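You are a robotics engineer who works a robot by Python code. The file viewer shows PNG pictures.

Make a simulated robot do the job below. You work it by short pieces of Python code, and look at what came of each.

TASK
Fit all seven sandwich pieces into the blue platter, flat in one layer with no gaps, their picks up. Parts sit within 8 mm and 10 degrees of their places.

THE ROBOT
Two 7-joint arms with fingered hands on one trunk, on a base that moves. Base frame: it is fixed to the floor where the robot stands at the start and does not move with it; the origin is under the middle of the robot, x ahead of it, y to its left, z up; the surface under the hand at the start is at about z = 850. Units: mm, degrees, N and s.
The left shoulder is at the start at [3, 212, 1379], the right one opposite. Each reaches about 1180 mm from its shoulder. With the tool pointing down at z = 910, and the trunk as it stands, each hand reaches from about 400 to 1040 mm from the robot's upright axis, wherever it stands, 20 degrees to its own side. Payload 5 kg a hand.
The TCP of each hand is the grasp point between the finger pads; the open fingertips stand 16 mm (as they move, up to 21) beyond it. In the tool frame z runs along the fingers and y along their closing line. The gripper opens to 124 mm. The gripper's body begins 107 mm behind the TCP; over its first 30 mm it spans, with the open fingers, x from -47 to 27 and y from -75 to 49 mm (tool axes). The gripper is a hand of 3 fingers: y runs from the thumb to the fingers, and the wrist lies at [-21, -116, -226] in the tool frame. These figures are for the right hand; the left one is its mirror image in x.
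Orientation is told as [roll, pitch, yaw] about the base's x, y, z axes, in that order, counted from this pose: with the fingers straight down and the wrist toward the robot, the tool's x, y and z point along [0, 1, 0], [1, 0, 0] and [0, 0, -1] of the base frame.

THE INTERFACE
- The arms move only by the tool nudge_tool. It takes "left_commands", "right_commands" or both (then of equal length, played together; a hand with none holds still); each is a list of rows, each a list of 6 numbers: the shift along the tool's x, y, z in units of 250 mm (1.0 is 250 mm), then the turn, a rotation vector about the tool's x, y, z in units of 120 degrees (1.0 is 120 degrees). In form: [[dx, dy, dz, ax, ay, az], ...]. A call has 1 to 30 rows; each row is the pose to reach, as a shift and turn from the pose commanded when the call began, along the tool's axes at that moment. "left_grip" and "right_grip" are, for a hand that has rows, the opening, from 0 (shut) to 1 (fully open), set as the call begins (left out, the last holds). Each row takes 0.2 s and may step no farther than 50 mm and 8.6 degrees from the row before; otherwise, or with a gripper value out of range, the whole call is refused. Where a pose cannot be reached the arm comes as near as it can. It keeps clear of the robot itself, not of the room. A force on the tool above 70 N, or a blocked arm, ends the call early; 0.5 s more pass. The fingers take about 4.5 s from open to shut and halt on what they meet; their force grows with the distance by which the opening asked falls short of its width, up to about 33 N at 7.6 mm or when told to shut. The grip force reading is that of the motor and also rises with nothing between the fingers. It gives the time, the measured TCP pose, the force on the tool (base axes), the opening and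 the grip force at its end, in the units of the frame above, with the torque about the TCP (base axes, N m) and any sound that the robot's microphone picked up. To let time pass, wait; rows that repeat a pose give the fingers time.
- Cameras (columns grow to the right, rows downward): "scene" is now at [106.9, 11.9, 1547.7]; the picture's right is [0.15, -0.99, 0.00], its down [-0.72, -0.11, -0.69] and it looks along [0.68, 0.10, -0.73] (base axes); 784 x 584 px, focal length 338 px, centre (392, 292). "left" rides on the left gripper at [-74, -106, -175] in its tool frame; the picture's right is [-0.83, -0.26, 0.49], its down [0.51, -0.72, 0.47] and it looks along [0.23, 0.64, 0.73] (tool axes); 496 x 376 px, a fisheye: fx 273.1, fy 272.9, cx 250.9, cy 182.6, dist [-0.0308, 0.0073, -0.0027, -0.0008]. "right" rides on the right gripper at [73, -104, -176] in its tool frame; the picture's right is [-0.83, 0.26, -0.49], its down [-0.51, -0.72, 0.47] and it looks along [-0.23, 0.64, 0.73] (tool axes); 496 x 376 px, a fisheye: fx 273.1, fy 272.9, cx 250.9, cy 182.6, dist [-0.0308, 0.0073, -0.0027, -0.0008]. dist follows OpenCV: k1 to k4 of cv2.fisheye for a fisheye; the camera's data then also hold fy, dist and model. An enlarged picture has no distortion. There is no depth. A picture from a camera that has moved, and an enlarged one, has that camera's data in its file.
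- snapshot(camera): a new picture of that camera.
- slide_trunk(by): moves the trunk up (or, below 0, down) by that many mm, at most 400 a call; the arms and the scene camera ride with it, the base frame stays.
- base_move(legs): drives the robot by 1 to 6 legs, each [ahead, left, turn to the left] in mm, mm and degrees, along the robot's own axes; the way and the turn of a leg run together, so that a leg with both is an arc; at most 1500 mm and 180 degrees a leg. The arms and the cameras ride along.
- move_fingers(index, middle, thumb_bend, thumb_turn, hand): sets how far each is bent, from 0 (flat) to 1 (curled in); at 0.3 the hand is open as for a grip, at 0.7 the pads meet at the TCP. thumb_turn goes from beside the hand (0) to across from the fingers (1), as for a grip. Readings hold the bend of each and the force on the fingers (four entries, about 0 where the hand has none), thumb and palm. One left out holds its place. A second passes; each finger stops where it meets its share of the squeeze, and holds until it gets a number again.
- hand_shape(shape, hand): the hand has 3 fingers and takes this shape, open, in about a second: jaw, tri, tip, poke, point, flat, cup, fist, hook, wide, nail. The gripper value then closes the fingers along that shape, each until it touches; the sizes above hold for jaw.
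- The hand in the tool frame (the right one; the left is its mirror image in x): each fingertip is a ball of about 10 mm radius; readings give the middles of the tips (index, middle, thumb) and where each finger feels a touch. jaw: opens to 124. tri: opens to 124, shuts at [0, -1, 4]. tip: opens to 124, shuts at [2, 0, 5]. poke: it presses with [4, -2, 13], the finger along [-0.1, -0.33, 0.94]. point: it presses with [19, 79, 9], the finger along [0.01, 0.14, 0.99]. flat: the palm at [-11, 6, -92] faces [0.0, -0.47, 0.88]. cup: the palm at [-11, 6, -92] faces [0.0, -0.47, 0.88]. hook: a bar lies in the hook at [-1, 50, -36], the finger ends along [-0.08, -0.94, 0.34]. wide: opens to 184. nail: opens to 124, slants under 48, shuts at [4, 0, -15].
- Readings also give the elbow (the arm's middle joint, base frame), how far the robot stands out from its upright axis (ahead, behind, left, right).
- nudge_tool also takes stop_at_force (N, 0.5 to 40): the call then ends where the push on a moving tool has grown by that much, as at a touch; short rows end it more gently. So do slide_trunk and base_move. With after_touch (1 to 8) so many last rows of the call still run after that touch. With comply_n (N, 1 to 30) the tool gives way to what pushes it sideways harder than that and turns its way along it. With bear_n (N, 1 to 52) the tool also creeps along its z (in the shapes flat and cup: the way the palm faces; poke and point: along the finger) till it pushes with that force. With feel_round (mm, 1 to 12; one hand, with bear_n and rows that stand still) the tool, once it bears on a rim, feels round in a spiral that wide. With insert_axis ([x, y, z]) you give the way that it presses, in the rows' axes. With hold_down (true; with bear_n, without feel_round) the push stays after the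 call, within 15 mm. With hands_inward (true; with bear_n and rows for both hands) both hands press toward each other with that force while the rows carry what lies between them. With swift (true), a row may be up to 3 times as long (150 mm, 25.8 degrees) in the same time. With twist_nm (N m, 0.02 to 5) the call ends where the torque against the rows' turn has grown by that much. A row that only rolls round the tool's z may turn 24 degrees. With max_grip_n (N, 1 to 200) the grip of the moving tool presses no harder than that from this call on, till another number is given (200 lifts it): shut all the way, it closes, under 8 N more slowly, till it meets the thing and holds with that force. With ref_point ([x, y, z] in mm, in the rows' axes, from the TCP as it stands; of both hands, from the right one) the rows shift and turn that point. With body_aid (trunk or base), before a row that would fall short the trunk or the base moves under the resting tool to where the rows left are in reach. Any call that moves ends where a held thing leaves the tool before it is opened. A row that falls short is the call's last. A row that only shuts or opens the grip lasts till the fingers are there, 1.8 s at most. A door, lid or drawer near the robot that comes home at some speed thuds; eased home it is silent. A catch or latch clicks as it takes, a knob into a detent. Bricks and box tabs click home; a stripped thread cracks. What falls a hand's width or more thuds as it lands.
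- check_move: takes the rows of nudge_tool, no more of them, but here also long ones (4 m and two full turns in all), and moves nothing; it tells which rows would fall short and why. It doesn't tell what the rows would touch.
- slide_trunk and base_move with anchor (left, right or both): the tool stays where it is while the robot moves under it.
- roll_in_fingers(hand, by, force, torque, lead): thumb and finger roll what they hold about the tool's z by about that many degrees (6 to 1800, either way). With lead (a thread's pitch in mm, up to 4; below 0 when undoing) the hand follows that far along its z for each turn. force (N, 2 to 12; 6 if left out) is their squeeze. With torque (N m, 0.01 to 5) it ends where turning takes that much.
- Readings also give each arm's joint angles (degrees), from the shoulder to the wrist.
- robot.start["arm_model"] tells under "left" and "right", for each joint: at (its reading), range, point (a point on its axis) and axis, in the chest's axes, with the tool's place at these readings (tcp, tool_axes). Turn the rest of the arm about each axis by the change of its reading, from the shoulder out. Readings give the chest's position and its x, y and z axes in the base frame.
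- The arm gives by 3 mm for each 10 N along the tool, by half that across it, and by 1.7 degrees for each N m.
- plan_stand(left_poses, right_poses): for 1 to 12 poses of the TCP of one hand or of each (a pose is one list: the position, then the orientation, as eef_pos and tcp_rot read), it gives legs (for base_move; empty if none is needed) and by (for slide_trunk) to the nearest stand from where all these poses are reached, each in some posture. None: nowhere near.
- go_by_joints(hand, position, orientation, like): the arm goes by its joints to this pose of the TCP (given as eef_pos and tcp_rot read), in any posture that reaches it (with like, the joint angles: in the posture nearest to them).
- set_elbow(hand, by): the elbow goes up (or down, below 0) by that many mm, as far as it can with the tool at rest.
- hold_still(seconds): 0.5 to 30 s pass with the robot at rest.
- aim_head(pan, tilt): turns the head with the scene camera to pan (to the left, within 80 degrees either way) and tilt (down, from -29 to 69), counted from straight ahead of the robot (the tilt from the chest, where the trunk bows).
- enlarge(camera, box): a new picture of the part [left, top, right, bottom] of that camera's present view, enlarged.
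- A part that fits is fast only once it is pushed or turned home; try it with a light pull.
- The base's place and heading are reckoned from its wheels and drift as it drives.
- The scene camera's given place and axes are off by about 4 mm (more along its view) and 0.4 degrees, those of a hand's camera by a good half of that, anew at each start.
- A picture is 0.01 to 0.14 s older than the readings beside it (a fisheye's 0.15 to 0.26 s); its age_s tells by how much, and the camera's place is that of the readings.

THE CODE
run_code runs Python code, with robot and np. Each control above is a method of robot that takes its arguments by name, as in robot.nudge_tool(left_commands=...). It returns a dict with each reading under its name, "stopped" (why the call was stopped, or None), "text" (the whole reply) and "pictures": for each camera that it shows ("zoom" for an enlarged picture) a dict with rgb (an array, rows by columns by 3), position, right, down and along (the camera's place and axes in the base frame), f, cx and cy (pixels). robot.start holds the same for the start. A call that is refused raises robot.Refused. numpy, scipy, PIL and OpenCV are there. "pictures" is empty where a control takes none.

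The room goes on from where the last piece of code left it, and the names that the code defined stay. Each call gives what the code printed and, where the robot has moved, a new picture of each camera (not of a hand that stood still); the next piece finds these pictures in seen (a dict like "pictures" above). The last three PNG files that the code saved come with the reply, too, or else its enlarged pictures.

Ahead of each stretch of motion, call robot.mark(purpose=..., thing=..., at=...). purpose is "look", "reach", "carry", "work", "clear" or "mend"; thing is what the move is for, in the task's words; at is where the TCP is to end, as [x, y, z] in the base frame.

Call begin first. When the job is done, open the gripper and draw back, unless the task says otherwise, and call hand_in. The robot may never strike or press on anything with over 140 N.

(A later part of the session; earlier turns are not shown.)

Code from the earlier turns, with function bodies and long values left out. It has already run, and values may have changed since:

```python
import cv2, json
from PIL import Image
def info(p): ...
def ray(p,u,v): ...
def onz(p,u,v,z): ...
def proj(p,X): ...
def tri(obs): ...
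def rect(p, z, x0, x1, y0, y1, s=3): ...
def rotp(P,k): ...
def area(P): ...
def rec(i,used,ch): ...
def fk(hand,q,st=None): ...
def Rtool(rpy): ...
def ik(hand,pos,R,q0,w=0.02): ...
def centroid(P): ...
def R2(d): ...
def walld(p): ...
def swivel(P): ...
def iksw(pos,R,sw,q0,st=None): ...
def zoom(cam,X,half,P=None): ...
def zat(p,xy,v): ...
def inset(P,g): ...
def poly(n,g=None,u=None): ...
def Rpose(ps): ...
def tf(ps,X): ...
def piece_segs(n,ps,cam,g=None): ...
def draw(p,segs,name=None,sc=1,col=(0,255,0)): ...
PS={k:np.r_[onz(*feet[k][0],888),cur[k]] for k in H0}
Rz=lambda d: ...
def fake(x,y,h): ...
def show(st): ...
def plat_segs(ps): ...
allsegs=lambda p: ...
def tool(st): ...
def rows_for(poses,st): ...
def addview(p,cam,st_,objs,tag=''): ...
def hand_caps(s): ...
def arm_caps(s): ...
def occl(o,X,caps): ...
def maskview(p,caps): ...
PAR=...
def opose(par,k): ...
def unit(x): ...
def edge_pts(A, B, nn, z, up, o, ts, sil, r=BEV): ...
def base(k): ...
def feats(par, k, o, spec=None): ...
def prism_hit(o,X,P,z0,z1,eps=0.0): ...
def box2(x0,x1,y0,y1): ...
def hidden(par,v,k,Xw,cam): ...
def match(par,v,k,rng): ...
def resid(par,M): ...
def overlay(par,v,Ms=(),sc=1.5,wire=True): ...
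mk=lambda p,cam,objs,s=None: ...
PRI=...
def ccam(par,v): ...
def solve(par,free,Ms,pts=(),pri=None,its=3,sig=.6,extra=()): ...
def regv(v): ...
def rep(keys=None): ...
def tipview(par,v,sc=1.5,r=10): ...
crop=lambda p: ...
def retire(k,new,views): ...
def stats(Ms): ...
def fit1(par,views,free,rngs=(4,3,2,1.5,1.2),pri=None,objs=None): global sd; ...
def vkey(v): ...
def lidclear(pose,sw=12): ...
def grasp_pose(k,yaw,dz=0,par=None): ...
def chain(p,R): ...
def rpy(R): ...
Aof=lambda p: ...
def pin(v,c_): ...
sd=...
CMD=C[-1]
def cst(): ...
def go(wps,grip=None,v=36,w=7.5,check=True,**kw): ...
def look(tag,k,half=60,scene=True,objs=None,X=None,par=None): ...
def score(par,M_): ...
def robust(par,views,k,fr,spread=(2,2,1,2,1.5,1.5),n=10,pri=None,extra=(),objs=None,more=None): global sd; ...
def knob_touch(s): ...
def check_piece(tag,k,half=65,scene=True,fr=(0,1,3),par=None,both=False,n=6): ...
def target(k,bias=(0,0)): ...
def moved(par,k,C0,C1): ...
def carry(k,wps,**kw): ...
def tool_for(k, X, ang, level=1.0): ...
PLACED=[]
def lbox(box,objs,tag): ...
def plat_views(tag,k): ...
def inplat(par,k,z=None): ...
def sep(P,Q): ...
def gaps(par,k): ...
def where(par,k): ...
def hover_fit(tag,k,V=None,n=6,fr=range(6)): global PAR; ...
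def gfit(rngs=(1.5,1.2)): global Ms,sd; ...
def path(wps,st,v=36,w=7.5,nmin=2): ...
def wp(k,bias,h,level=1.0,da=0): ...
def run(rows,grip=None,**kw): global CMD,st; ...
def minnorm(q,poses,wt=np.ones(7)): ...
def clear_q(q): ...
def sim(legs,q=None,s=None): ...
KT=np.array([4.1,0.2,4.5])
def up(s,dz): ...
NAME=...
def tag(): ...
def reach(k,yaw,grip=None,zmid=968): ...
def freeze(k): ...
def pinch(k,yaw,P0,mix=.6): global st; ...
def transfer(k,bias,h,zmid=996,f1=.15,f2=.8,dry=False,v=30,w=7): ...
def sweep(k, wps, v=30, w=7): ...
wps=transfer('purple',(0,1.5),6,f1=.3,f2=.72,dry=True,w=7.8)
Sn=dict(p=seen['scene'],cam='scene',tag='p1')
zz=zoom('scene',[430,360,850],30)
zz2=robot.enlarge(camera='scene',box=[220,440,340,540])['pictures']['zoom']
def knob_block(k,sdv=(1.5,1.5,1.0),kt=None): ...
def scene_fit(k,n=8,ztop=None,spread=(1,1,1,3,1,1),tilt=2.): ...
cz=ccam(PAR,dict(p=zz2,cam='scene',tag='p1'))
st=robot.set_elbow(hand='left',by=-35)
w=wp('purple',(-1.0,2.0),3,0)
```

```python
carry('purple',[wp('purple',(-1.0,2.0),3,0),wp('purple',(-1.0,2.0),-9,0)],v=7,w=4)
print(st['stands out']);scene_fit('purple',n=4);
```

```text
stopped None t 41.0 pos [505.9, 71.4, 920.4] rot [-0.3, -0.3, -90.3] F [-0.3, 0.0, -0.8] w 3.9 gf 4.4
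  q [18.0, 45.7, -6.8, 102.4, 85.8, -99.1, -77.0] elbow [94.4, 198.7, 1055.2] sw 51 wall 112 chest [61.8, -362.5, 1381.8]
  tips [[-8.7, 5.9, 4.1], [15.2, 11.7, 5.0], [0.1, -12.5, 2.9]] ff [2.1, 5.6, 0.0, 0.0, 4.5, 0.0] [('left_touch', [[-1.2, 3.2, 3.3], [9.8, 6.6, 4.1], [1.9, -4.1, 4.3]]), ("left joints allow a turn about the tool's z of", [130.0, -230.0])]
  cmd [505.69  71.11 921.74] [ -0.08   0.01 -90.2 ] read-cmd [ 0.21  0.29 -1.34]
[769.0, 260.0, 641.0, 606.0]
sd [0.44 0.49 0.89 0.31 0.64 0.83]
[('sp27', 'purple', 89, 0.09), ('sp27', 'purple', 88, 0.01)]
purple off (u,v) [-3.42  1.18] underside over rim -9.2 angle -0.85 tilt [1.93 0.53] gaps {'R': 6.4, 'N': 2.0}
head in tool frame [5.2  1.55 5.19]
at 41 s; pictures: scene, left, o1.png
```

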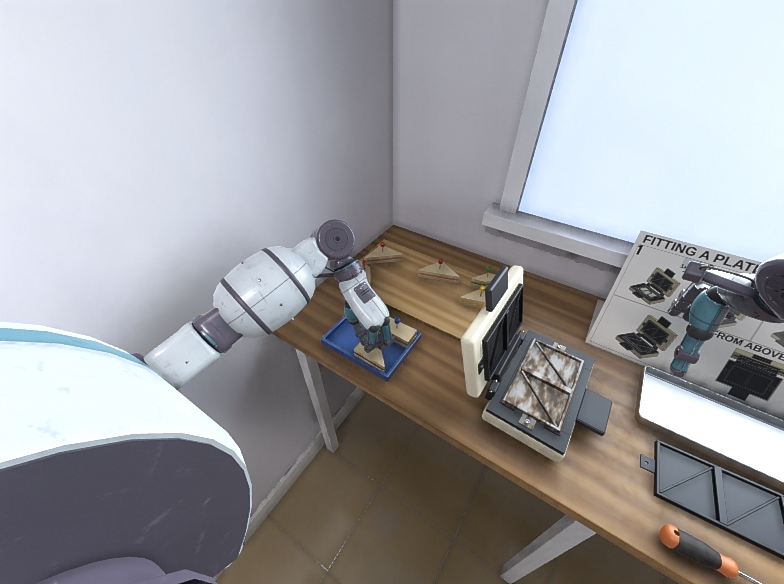

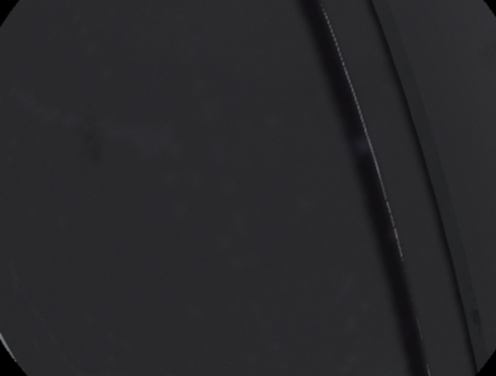

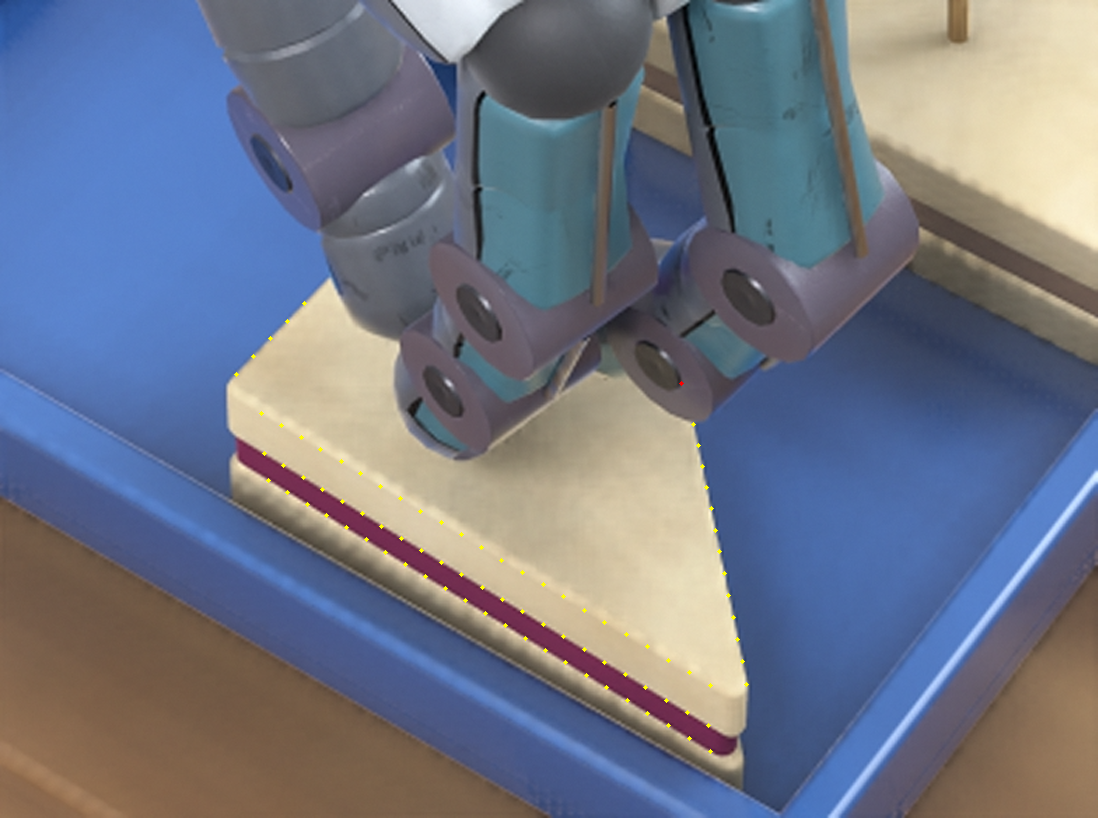

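```python
carry('purple',[wp('purple',(0.7,-0.4),-10.3,0),wp('purple',(0.7,-0.4),-13.6,0)],v=3,stop_at_force=3)
print(st['stands out']);scene_fit('purple',n=4);scene_fit('purple',n=2,ztop=PAR['plat'][2]+14.85);
```

```text
stopped None t 42.6 pos [504.8, 67.3, 916.6] rot [-0.1, -0.3, -89.8] F [-0.8, 0.2, 1.5] w 3.9 gf 4.2
  q [17.6, 45.4, -6.9, 102.7, 85.4, -98.4, -76.6] elbow [92.9, 197.8, 1052.7] sw 51 wall 113 chest [61.6, -362.5, 1381.9]
  tips [[-8.7, 5.9, 4.1], [15.2, 11.7, 5.0], [0.1, -12.5, 2.9]] ff [2.6, 5.3, 0.0, 0.1, 4.7, 0.0] [('left_touch', [[-0.3, 3.0, 4.4], [10.4, 6.4, 3.6], [2.4, -4.7, 3.2]]), ("left joints allow a turn about the tool's z of", [130.0, -230.0])]
  cmd [504.7   66.72 917.36] [ -0.05   0.01 -89.35] read-cmd [ 0.1   0.58 -0.76]
[768.0, 260.0, 639.0, 606.0]
sd [0.46 0.51 0.9  0.32 0.66 1.16]
[('sp28', 'purple', 66, 0.1), ('sp28', 'purple', 66, 0.1)]
purple off (u,v) [1.27 0.39] underside over rim -13.3 angle -0.20 tilt [ 0.97 -0.21] gaps {'R': 1.4, 'N': 1.8}
head in tool frame [5.35 1.04 4.85]
sd [0.17 0.23 0.2  0.31 0.62 1.2 ]
[('sp29', 'purple', 65, 0.1), ('sp29', 'purple', 65, 0.1)]
purple off (u,v) [ 1.69 -0.1 ] underside over rim -12.6 angle -0.29 tilt [ 0.74 -0.05] gaps {'R': 1.0, 'N': 1.2}
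head in tool frame [5.07 1.3  4.14]
at 43 s; pictures: scene, left, o1.png
```

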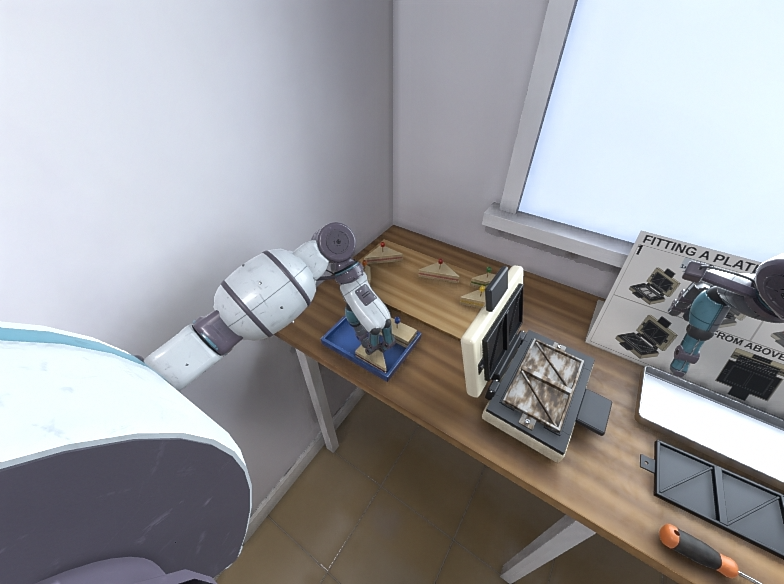

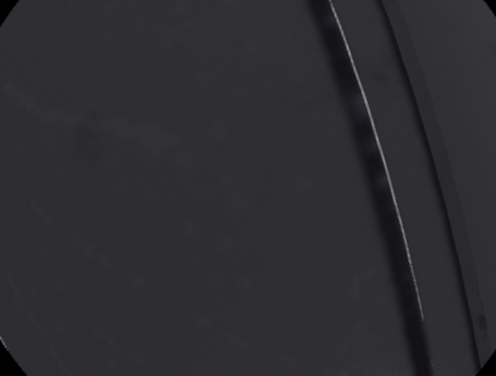

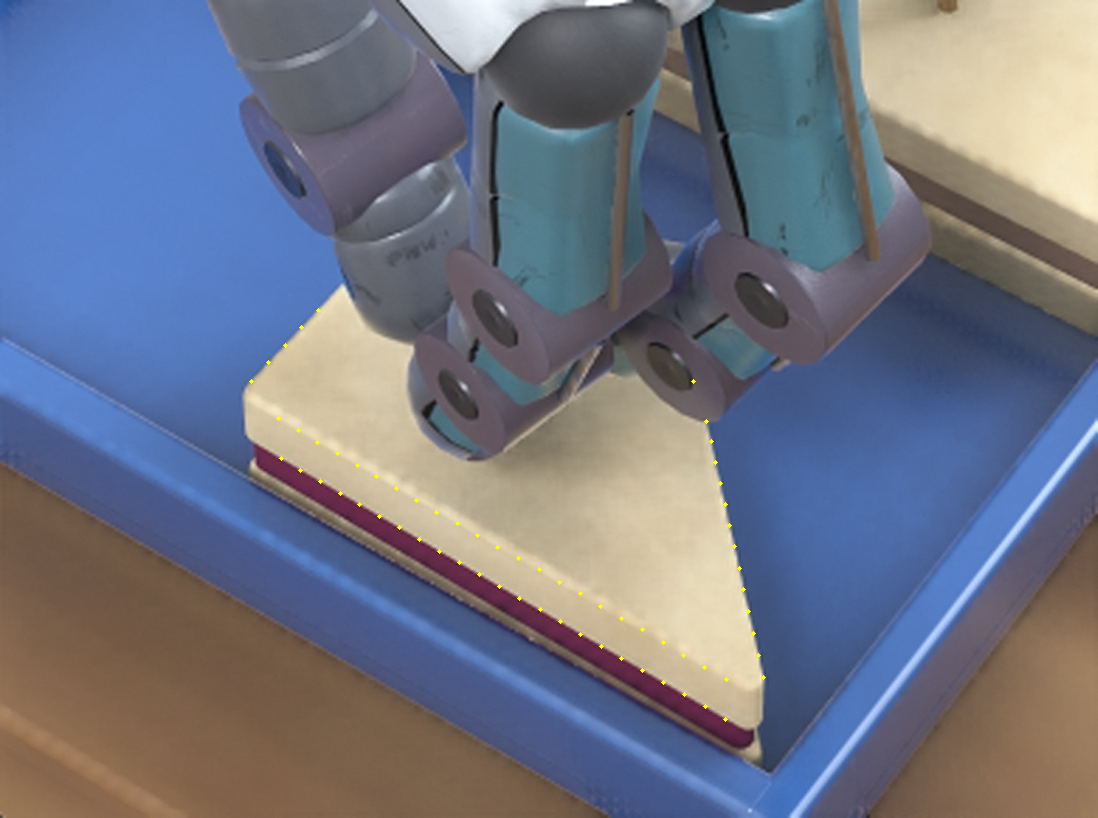

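```python
def shift(k,du,dv,dz,da=0,**kw):
    d=Rpose(PAR['plat'])@np.array([du,dv,dz]);e=rpy(CMD[1])+[0,0,da]
    carry(k,[list(CMD[0]+d)+list(e)],**kw)
shift('purple',-1.0,-0.6,0.7,0.2)
scene_fit('purple',n=2,ztop=PAR['plat'][2]+15.1)
X=(opose(PAR,'purple')[:3]-target('purple')[0])@Rpose(PAR['plat'])
if -0.6<X[0]<1.2:
    robot.mark(purpose='clear',thing=NAME['purple'],at=[float(x) for x in CMD[0]+[0,0,35]])
    run([[0.]*6],0.24)
    scene_fit('purple',n=2,ztop=PAR['plat'][2]+14.85,tilt=.05)
```

```text
stopped None t 43.5 pos [505.3, 68.3, 916.3] rot [0.2, 0.1, -89.3] F [-1.0, 0.0, -0.2] w 2.9 gf 4.0
  q [17.2, 45.5, -6.6, 103.0, 85.0, -97.9, -76.4] elbow [92.0, 199.5, 1053.7] sw 51 wall 111 chest [61.8, -362.4, 1381.8]
  tips [[-8.7, 5.9, 4.1], [15.2, 11.7, 5.0], [-1.4, -12.4, 3.9]] ff [2.5, 5.3, 0.1, 0.0, 4.5, 0.0] [('left_touch', [[-1.4, 3.6, 4.4], [9.9, 6.8, 4.9], [2.2, -5.0, 2.6]]), ("left joints allow a turn about the tool's z of", [130.0, -230.0])]
  cmd [503.96  67.62 918.06] [ -0.05   0.01 -89.15] read-cmd [ 1.34  0.68 -1.76]
sd [0.15 0.2  0.2  0.33 0.67 0.89]
[('sp30', 'purple', 79, 0.09), ('sp30', 'purple', 78, 0.01)]
purple off (u,v) [1.3 0.4] underside over rim -12.3 angle 1.31 tilt [ 0.03 -0.66] gaps {'R': 0.8, 'N': 1.2}
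head in tool frame [5.65 1.06 4.59]
at 44 s; pictures: scene, o1.png
```

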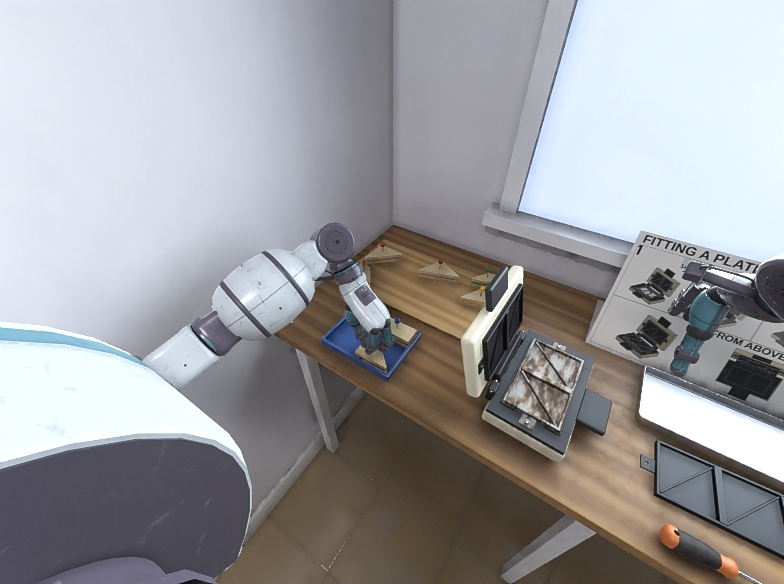

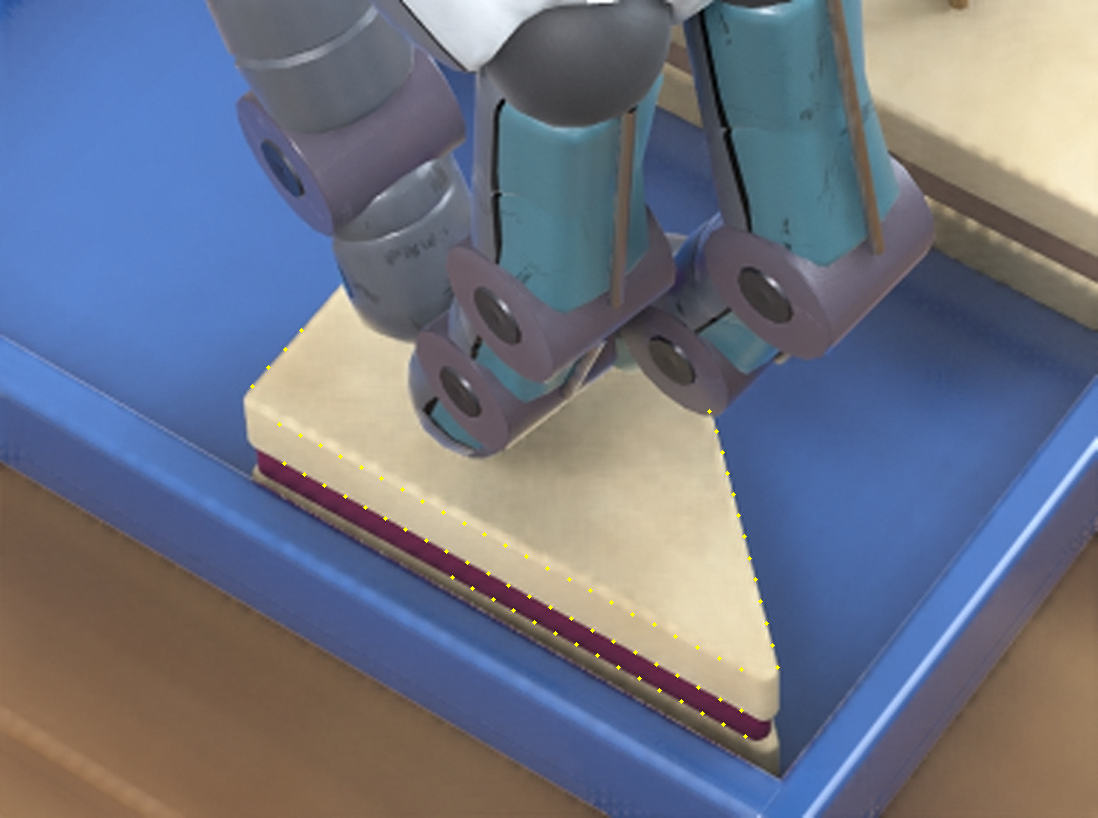

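```python
shift('purple',-1.0,-1.5,0.3,-1.2)
scene_fit('purple',n=2,ztop=PAR['plat'][2]+15.1);
```

```text
stopped None t 44.4 pos [503.6, 70.0, 916.5] rot [0.2, 0.0, -90.3] F [-0.1, -1.3, -0.3] w 2.9 gf 3.9
  q [17.2, 45.8, -6.7, 103.0, 85.4, -98.4, -77.2] elbow [91.5, 199.2, 1056.8] sw 51 wall 111 chest [61.8, -362.4, 1381.8]
  tips [[-8.7, 5.9, 4.1], [15.2, 11.7, 5.0], [-1.4, -12.4, 3.9]] ff [2.5, 5.5, 0.1, 0.1, 4.4, 0.0] [('left_touch', [[-1.0, 3.1, 4.4], [10.2, 6.5, 5.2], [1.4, -4.7, 4.6]]), ("left joints allow a turn about the tool's z of", [130.0, -230.0])]
  cmd [502.33  68.39 918.36] [ -0.05   0.01 -90.35] read-cmd [ 1.27  1.61 -1.86]
sd [0.17 0.24 0.2  0.33 0.66 1.23]
[('sp31', 'purple', 63, 0.09), ('sp31', 'purple', 63, 0.09)]
purple off (u,v) [-0.36 -0.7 ] underside over rim -12.3 angle 0.11 tilt [ 0.52 -0.93] gaps {'R': 2.9, 'N': 0.9}
head in tool frame [5.69 0.73 4.88]
at 44 s; pictures: scene, o1.png
```

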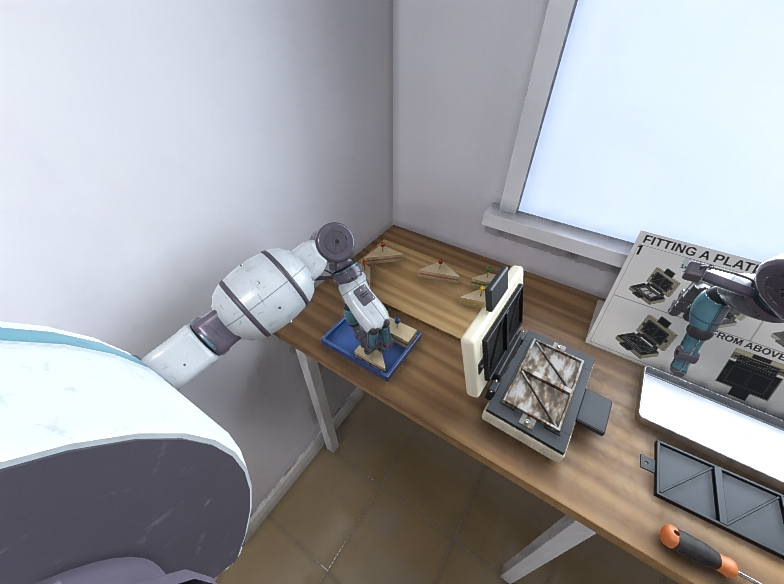

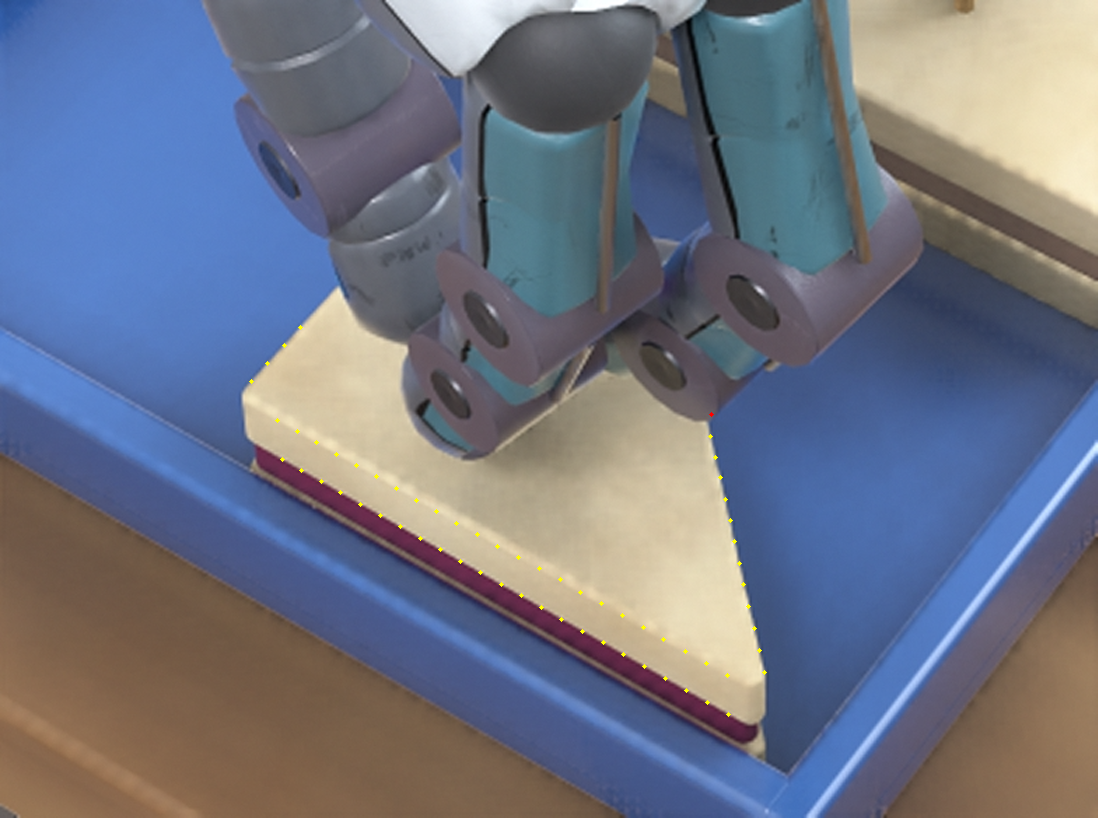

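```python
def release(k,grip=0.24):
    robot.mark(purpose='clear',thing=NAME[k],at=[float(x) for x in CMD[0]+[0,0,35]])
    run([[0.]*6],grip)
    if k not in PLACED: PLACED.append(k)
release('purple')
scene_fit('purple',n=3,ztop=PAR['plat'][2]+14.85,tilt=.05);print(st['stands out'])
```

```text
stopped None t 45.9 pos [502.8, 67.8, 916.4] rot [0.2, 0.0, -90.3] F [0.5, 0.5, 0.2] w 28.5 gf 0.0
  q [17.2, 45.7, -6.7, 103.0, 85.3, -98.3, -77.3] elbow [91.5, 199.2, 1056.8] sw 51 wall 111 chest [61.7, -362.4, 1381.8]
  tips [[-9.3, 24.4, 4.8], [15.4, 25.1, 5.1], [0.3, -26.0, 4.4]] ff [0.1, 0.0, 0.1, 0.0, 0.0, 0.0] [('left_mean force', [0.23, -0.1, -0.14]), ('right_mean force', [-0.07, 0.04, 0.06]), ("left joints allow a turn about the tool's z of", [130.0, -230.0])]
  cmd [502.33  68.39 918.36] [ -0.05   0.01 -90.35] read-cmd [ 0.47 -0.59 -1.96]
sd [0.15 0.19 0.19 0.23 0.05 0.05]
[('sp32', 'purple', 70, 0.1), ('sp32', 'purple', 70, 0.1)]
purple off (u,v) [ 0.2  -1.35] underside over rim -12.6 angle 0.43 tilt [-0. -0.] gaps {'R': 2.2, 'N': 0.0}
head in tool frame [6.06 0.85 5.11]
[769.0, 260.0, 642.0, 606.0]
at 46 s; pictures: scene, left, o1.png
```

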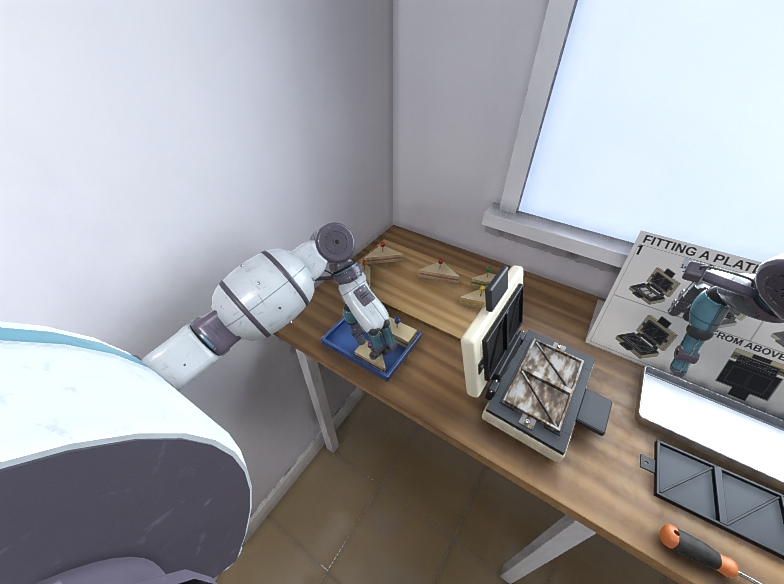

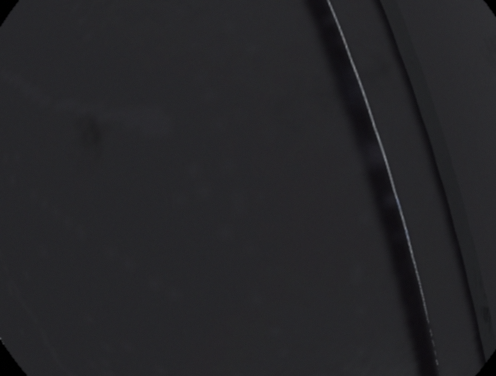

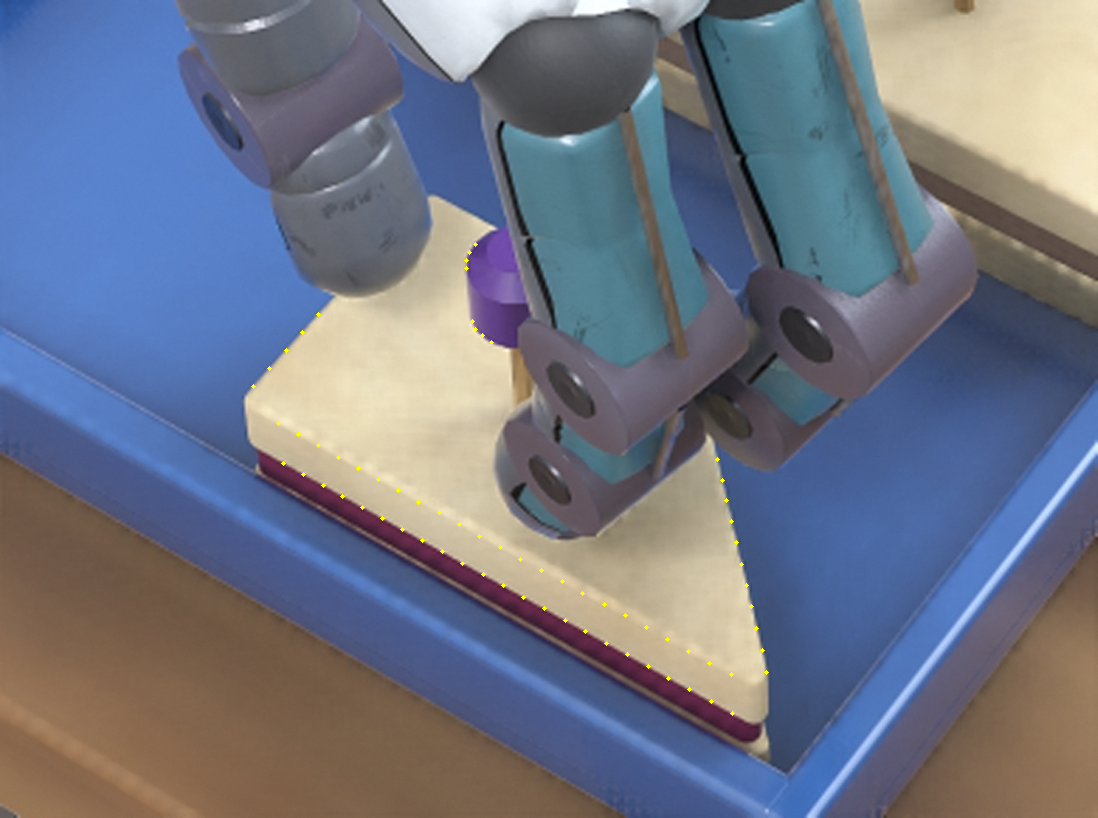

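```python
def reach_wps(k,yaw,zmid=968,y0=0,fy=(.18,.8),fp=(.18,.8)):
    a_=np.array(up(cst(),28));a_[5]+=y0;b_=np.array(grasp_pose(k,yaw,27));out=[list(a_)]
    for f1,f2 in zip(fp,fy):
        m_=a_+(b_-a_)*f1;m_[2]=zmid;m_[5]=a_[5]+(b_[5]-a_[5])*f2;out.append(list(m_))
    return out+[list(b_)]
def jumped(q,s,d=8):
    p,R=tool(s);return iksw(p,R,swivel(fk('left',q,st)[2])+d,np.array(q,float),st)[0]
for k,yaw,kw in [('red1',55,dict(y0=12,fp=(.06,.75),fy=(.25,.85))),('yellow',-35,dict(y0=12)),('red2',-50,dict(y0=12))]:
    print(k);w=reach_wps(k,yaw,**kw)
    for d in (0,8):
        q,s=sim([w],jumped(st['left_joint angles'],cst(),d))
    print([round(clear_q(x)['wall']) for x in minnorm(st['left_joint angles'],path(w,cst()))])
```

```text
red1
[823. 317. 951.   0.   0.  55.] q [ 48.  25.  -4.  65.  -0. -77.  37.] sw 22 {'marg': 17, 'lid': 152, 'wall': 18, 'tab': 154}
[823. 317. 951.   0.   0.  55.] q [ 49.  30. -12.  65.   6. -77.  43.] sw 31 {'marg': 24, 'lid': 152, 'wall': -24, 'tab': 173}
[21, 18, 18, 19, 20, 23, 28, 33, 39, 45, 52, 60, 68, 78, 88, 99, 104, 102, 82, 63, 51, 47, 46, 46]
yellow
[848. -33. 951.   0.   0. -35.] q [ 47.  22. -20.  75.  49. -77. -30.] sw 30 {'marg': 18, 'lid': 33, 'wall': 19, 'tab': 140}
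[848. -33. 951.   0.   0. -35.] q [ 49.  25. -26.  75.  54. -73. -27.] sw 37 {'marg': 24, 'lid': 33, 'wall': -16, 'tab': 155}
[21, 19, 24, 35, 50, 66, 82, 99, 117, 135, 155, 175, 188, 193, 194, 194]
red2
[870. 126. 951.   0.   0. -50.] q [ 61.  26. -19.  46.  64. -81. -65.] sw 31 {'marg': 18, 'lid': 151, 'wall': 19, 'tab': 183}
[870. 126. 951.   0.   0. -50.] q [ 62.  28. -25.  46.  69. -79. -64.] sw 37 {'marg': 24, 'lid': 151, 'wall': -16, 'tab': 199}
[21, 19, 22, 30, 41, 53, 66, 79, 93, 107, 108, 110, 111, 111, 111, 111]
at 46 s; pictures: none, as the robot has not moved
```

```python
def reach(k,yaw,grip=None,**kw):
    g=grasp_pose(k,yaw);robot.mark(purpose='reach',thing=NAME[k],at=[float(x) for x in g[:3]])
    w=reach_wps(k,yaw,**kw);sim([w]);go(w,grip);print(st['stands out'])
    return check_piece(tag(),k)
robot.mark(purpose='reach',thing=NAME['red1'],at=[float(x) for x in grasp_pose('red1',55)[:3]])
st=robot.set_elbow(hand='left',by=-55);show(st);print(st['stands out'])
if st['stands out'][2]<612:
    V,P_=reach('red1',55,0.27,y0=12,fp=(.06,.75),fy=(.25,.85))
```

```text
stopped None t 47.1 pos [502.7, 67.8, 916.3] rot [0.1, 0.0, -90.3] F [0.5, -0.1, 0.5] w 29.4 gf 0.0
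  q [16.9, 35.2, 2.9, 103.1, 76.8, -109.6, -79.0] elbow [106.5, 140.2, 1001.4] sw 37 wall 172 chest [60.9, -363.0, 1379.9]
  tips [[-7.9, 23.7, 5.8], [15.4, 25.1, 5.1], [0.3, -26.0, 4.4]] ff [0.0, 0.0, 0.0, 0.0, 0.0, 0.1] []
[769.0, 260.0, 595.0, 606.0]
[823. 317. 951.   0.   0.  55.] q [ 49.  18.   9.  64. -11. -77.  29.] sw 7 {'marg': 6, 'lid': 152, 'wall': 46, 'tab': 129}
stopped None t 52.2 pos [826.3, 313.7, 949.2] rot [0.0, 0.1, 54.6] F [-0.6, 0.3, -0.2] w 32.6 gf 0.0
  q [48.8, 21.2, 2.4, 63.8, -5.5, -76.7, 33.1] elbow [342.7, 73.9, 1070.5] sw 14 wall 271 chest [61.3, -363.0, 1380.7]
  tips [[-8.0, 26.5, 4.7], [14.5, 26.9, 4.8], [0.6, -28.4, 3.9]] ff [0.0, 0.1, 0.0, 0.0, 0.1, 0.0] [("left joints allow a turn about the tool's z of", [90.0, -70.0])]
  cmd [823.12 316.83 950.67] [ 0.  0. 55.] read-cmd [ 3.18 -3.13 -1.47]
[901.0, 260.0, 624.0, 606.0]
seen [819.84 321.94   0.     6.18   0.     0.  ] change [-0.03  2.6   0.    0.15  0.    0.  ] [(83, 0.07)]
head in tool frame [ 5.62  2.31 31.5 ]
at 52 s; pictures: scene, left, o1.png
```

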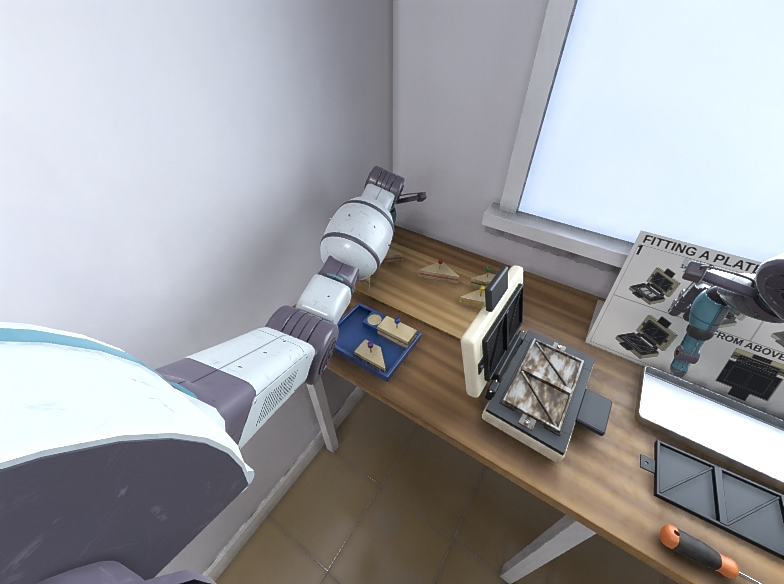

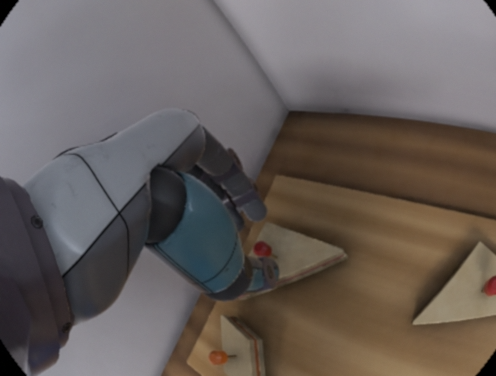

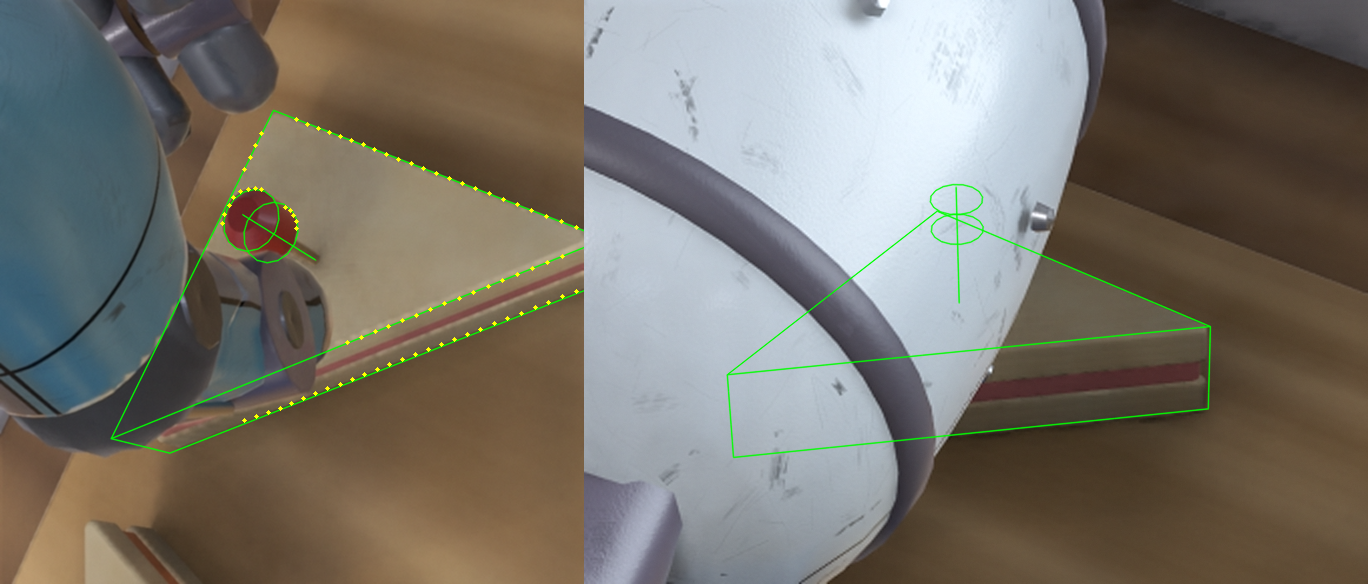

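```python
CMD=(CMD[0]+[2.0,-1.6,-1.2],Rz(-.22)@CMD[1])
ZP=14.85
def survey():
    t=tag();objs=['plat']+PLACED
    V=[pin(dict(p=zoom('scene',PAR['plat'][:3]+[0,0,10],44),cam='scene',st=st,objs=list(objs),tag=t,stag=t),CMD)]
    PAR['v_scene_'+t]=np.zeros(6);PRI['v_scene_'+t]=(np.zeros(6),[.6,.6,.6,.05,.05,.05])
    fr={'v_scene_'+t:range(6)};fit1(PAR,V,fr,(3,2,1.3),objs=['plat'])
    for k in PLACED: PAR[k][2]=PAR['plat'][2]+ZP-PAR['ztop'][0];PAR[k][4:]=0;fr[k]=[0,1,3]
    M_=fit1(PAR,V,fr,(2,1.3,1.1));print(PAR['v_scene_'+t]);stats(M_)
    for k in PLACED: where(PAR,k)
    Image.fromarray(overlay(PAR,V[0],M_,1.5,False)).save('o2.png');return V
SV=survey()
V,P_=check_piece(tag(),'red1',scene=False)
pinch('red1',55,P_,mix=.8)
```

```text
[ 0.01  0.02  0.13 -0.01 -0.   -0.01]
[('sp34', 'plat', 163, 0.09), ('sp34', 'blue', 162, 0.09), ('sp34', 'purple', 100, 0.1)]
blue off (u,v) [0.67 0.12] underside over rim -12.5 angle 0.21 tilt [0. 0.] gaps {'R': 0.9, 'F': 1.3, 'cup': 1.2}
purple off (u,v) [ 0.24 -1.16] underside over rim -12.5 angle 0.28 tilt [0. 0.] gaps {'R': 2.2, 'N': 0.3}
seen [821.78 319.68   0.     5.95   0.     0.  ] change [ 1.9   0.34  0.   -0.07  0.    0.  ] [(82, 0.1)]
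head in tool frame [ 5.3   1.71 30.3 ]
stopped None t 53.5 pos [824.3, 316.9, 922.9] rot [-0.1, 0.1, 55.3] F [-0.3, -0.1, -0.1] w 27.2 gf 0.0
  q [48.2, 20.9, 2.5, 61.7, -6.0, -74.2, 34.1] elbow [338.0, 68.7, 1071.1] sw 14 wall 275 chest [61.2, -362.8, 1380.7]
  tips [[-8.8, 22.9, 5.1], [14.2, 24.4, 5.7], [0.3, -24.0, 4.2]] ff [0.0, 0.0, 0.0, 0.0, 0.0, 0.0] [("left joints allow a turn about the tool's z of", [90.0, -60.0])]
  cmd [824.64 317.1  923.67] [-0. -0. 55.] read-cmd [-0.34 -0.2  -0.77]
seen [821.08 319.96   0.     5.78   0.     0.  ] change [-0.31  0.35  0.   -0.18  0.    0.  ] [(83, 0.08)]
head in tool frame [4.55 0.3  4.5 ]
stopped None t 55.3 pos [824.3, 316.9, 923.1] rot [0.1, 0.1, 55.1] F [-0.3, 0.4, 0.3] w 1.5 gf 4.7
  q [48.2, 20.9, 2.5, 61.7, -6.1, -74.2, 34.1] elbow [338.0, 68.7, 1071.1] sw 14 wall 275 chest [61.2, -362.9, 1380.7]
  tips [[-8.4, 9.1, 4.3], [16.2, 13.3, 4.9], [-1.1, -11.0, 4.4]] ff [1.0, 3.9, 0.0, 0.0, 4.1, 0.0] [('left_mean force', [-0.25, 0.05, 0.06]), ('left_touch', [[-0.2, 5.7, 3.4], [11.0, 7.8, 4.9], [1.7, -2.5, 3.6]]), ('right_mean force', [0.0, -0.15, -0.15]), ("left joints allow a turn about the tool's z of", [90.0, -60.0])]
  cmd [824.64 317.1  923.67] [-0. -0. 55.] read-cmd [-0.34 -0.2  -0.57]
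seen [822.18 321.96  -0.39  11.14   0.     0.  ] change [ 1.1   2.   -0.39  5.36  0.    0.  ] [(125, 0.06)]
head in tool frame [4.8  2.58 4.89]
at 55 s; pictures: scene, left, o2.png, o1.png
```

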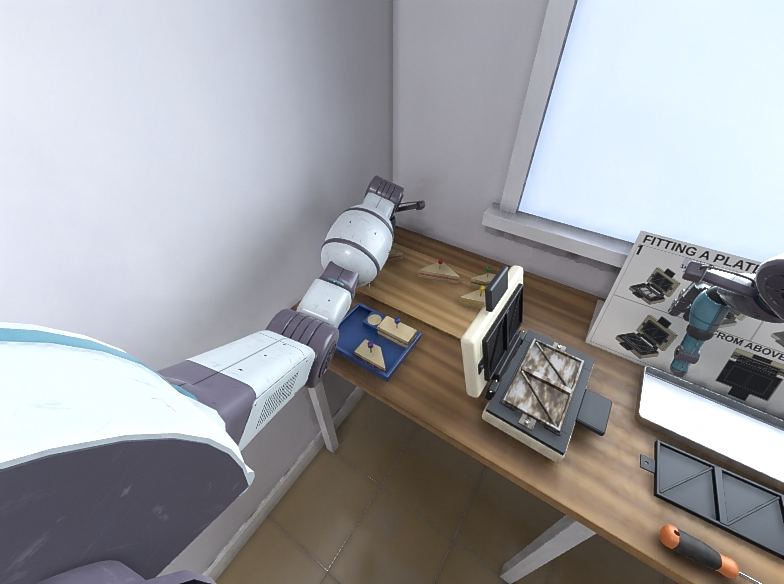

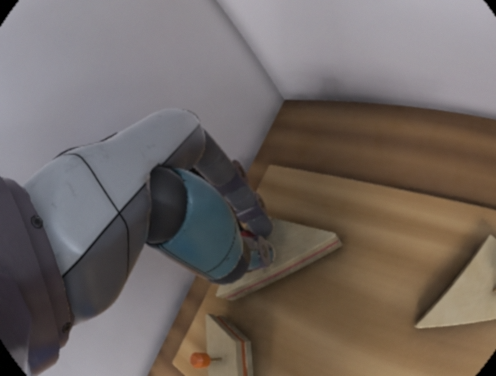

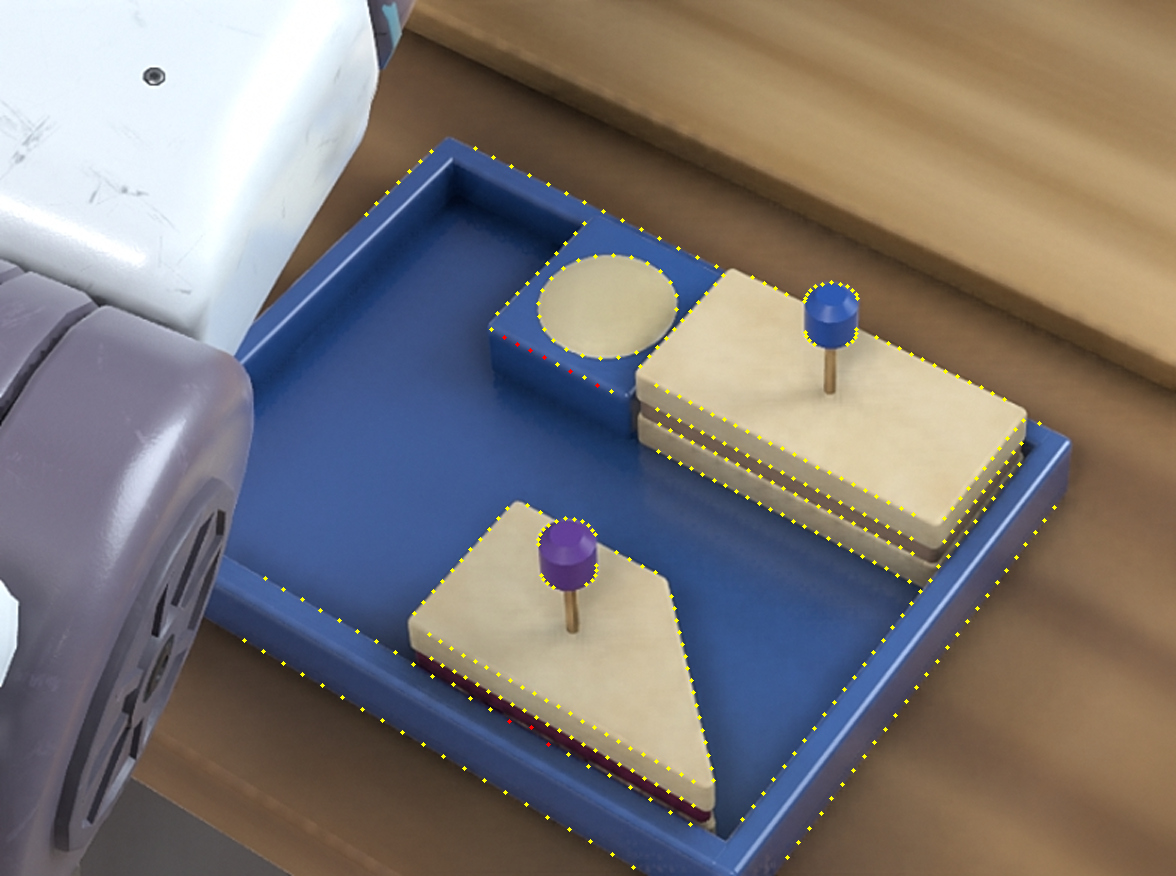

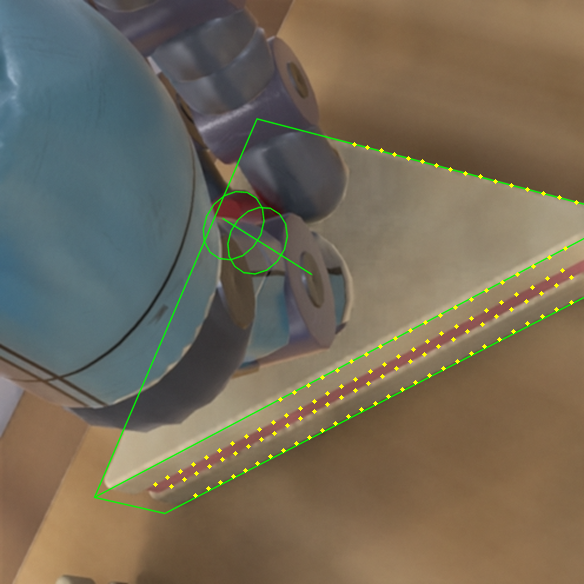

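```python
KT=np.array([4.5,1.3,4.5])
def transfer(k,bias,h,zmid=997,f1=.08,f2=.9,dry=False,v=32,w=7,fy=None):
    b_=np.array(wp(k,bias,h,0));a_=np.array(up(cst(),16));fy=fy or (f1,min(1,f2+.05))
    robot.mark(purpose='carry',thing=NAME[k],at=[float(b_[0]),float(b_[1]),918.])
    m1=a_+(b_-a_)*f1;m1[2]=zmid;m2=a_+(b_-a_)*f2;m2[2]=zmid
    m1[5]=a_[5]+(b_[5]-a_[5])*fy[0];m2[5]=a_[5]+(b_[5]-a_[5])*fy[1];m3=b_.copy();m3[2]+=16
    wps=[list(a_),list(m1),list(m2),list(m3),list(b_)];sim([wps]);sw_=sweep(k,wps,v,w);print(len(path(wps,cst(),v,w)),sw_)
    if not dry: carry(k,wps,v=v,w=w);print(st['stands out'])
    return wps
wps=transfer('red1',(0,0),21,dry=True,fy=(.02,.96));sim([wps],jumped(st['left_joint angles'],cst()));
```

```text
[551.  46. 952.  -0.   0. -38.] q [ 12.  31.   8. 116.  57. -91. -32.] sw 32 {'marg': 21, 'lid': 128, 'wall': 49, 'tab': 139}
22 {'blue': 6.0, 'purple': 6.0, 'orange': 7.4}
[551.  46. 952.  -0.   0. -38.] q [ 11.  39.   3. 116.  62. -83. -28.] sw 42 {'marg': 27, 'lid': 128, 'wall': 49, 'tab': 156}
at 55 s; pictures: none, as the robot has not moved
```

```python
wps=transfer('red1',(0,0),21,zmid=1002,f1=.06,fy=(.02,.96))
V,P_=check_piece(tag(),'red1',half=75,fr=range(6),both=True,n=10);PAR['red1']=P_['red1']
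def plat_views(tag,k):
    objs=['plat']+([k] if k else [])+[j for j in PLACED if j!=k]
    V=[lbox([195,175,355,335],list(objs),tag),lbox([170,256,290,376],list(objs),tag),lbox([280,216,440,376],list(objs),tag),lbox([250,90,400,240],list(objs),tag)]
    V.append(pin(dict(p=zoom('scene',PAR['plat'][:3]+[0,0,10],44),cam='scene',st=st,objs=list(objs),tag=tag,stag=tag),CMD))
    if k: V.append(pin(dict(p=zoom('scene',opose(PAR,k)[:3],28),cam='scene',st=st,objs=list(objs),tag=tag,stag=tag),CMD))
    for v in V: regv(v)
    PRI['v_left_'+tag]=(np.zeros(6),[1.5,1.5,1.5,.3,.3,.3])
    PRI['v_scene_'+tag]=(np.zeros(6),[.4,.4,.4,.04,.04,.04])
    return V
hover_fit(tag(),'red1',n=3);
```

```text
[551.  46. 952.  -0.   0. -38.] q [ 12.  30.   8. 116.  57. -91. -33.] sw 31 {'marg': 20, 'lid': 128, 'wall': 49, 'tab': 140}
22 {'blue': 6.0, 'purple': 6.0, 'orange': 12.4}
stopped None t 59.9 pos [550.7, 45.4, 951.9] rot [-0.3, -0.4, -37.7] F [-0.6, 0.3, -1.4] w 0.5 gf 4.3
  q [11.6, 30.2, 8.5, 115.9, 57.3, -90.7, -32.8] elbow [81.0, 101.7, 971.2] sw 31 wall 206 chest [61.4, -363.0, 1380.7]
  tips [[-7.1, 7.6, 5.0], [16.2, 13.3, 4.9], [-0.3, -11.5, 3.9]] ff [1.7, 4.8, 0.0, 0.1, 3.9, 0.1] [('left_touch', [[-0.1, 4.7, 5.1], [11.1, 8.4, 4.6], [3.3, -2.8, 4.2]]), ("left joints allow a turn about the tool's z of", [180.0, -170.0])]
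  cmd [550.56  45.72 951.69] [ -0.     0.   -37.65] read-cmd [ 0.14 -0.32  0.21]
[769.0, 260.0, 553.0, 606.0]
seen [555.56  48.68  27.23 -79.12   0.62   0.74] change [ 0.03  0.73 -0.4   2.39  0.62  0.74] [(136, 0.09), (124, 0.11)]
head in tool frame [5.38 2.65 5.3 ]
sd [0.19 0.13 0.28 0.12 0.34 0.29] views [-1.08  1.29 -1.29  0.28 -0.02 -0.25] [-0.04  0.03  0.26 -0.01 -0.01 -0.03]
[('lp39', 'plat', 72, 0.1), ('lp39', 'red1', 140, 0.1), ('lp39', 'plat', 62, 0.1), ('lp39', 'red1', 89, 0.1), ('lp39', 'plat', 57, 0.1), ('lp39', 'red1', 78, 0.1), ('lp39', 'plat', 2, 0.0), ('lp39', 'red1', 23, 0.0), ('sp39', 'plat', 154, 0.1), ('sp39', 'red1', 141, 0.11), ('sp39', 'plat', 61, 0.1), ('sp39', 'red1', 140, 0.1)]
red1 off (u,v) [-1.26  0.35] underside over rim 20.0 angle 2.47 tilt [0.63 0.9 ] gaps {'R': 0.3, 'N': 4.3, 'cup': 2.9, 'blue': -0.1, 'purple': 1.4}
head in tool frame [5.98 3.01 5.89]
at 60 s; pictures: scene, left, o1.png
```

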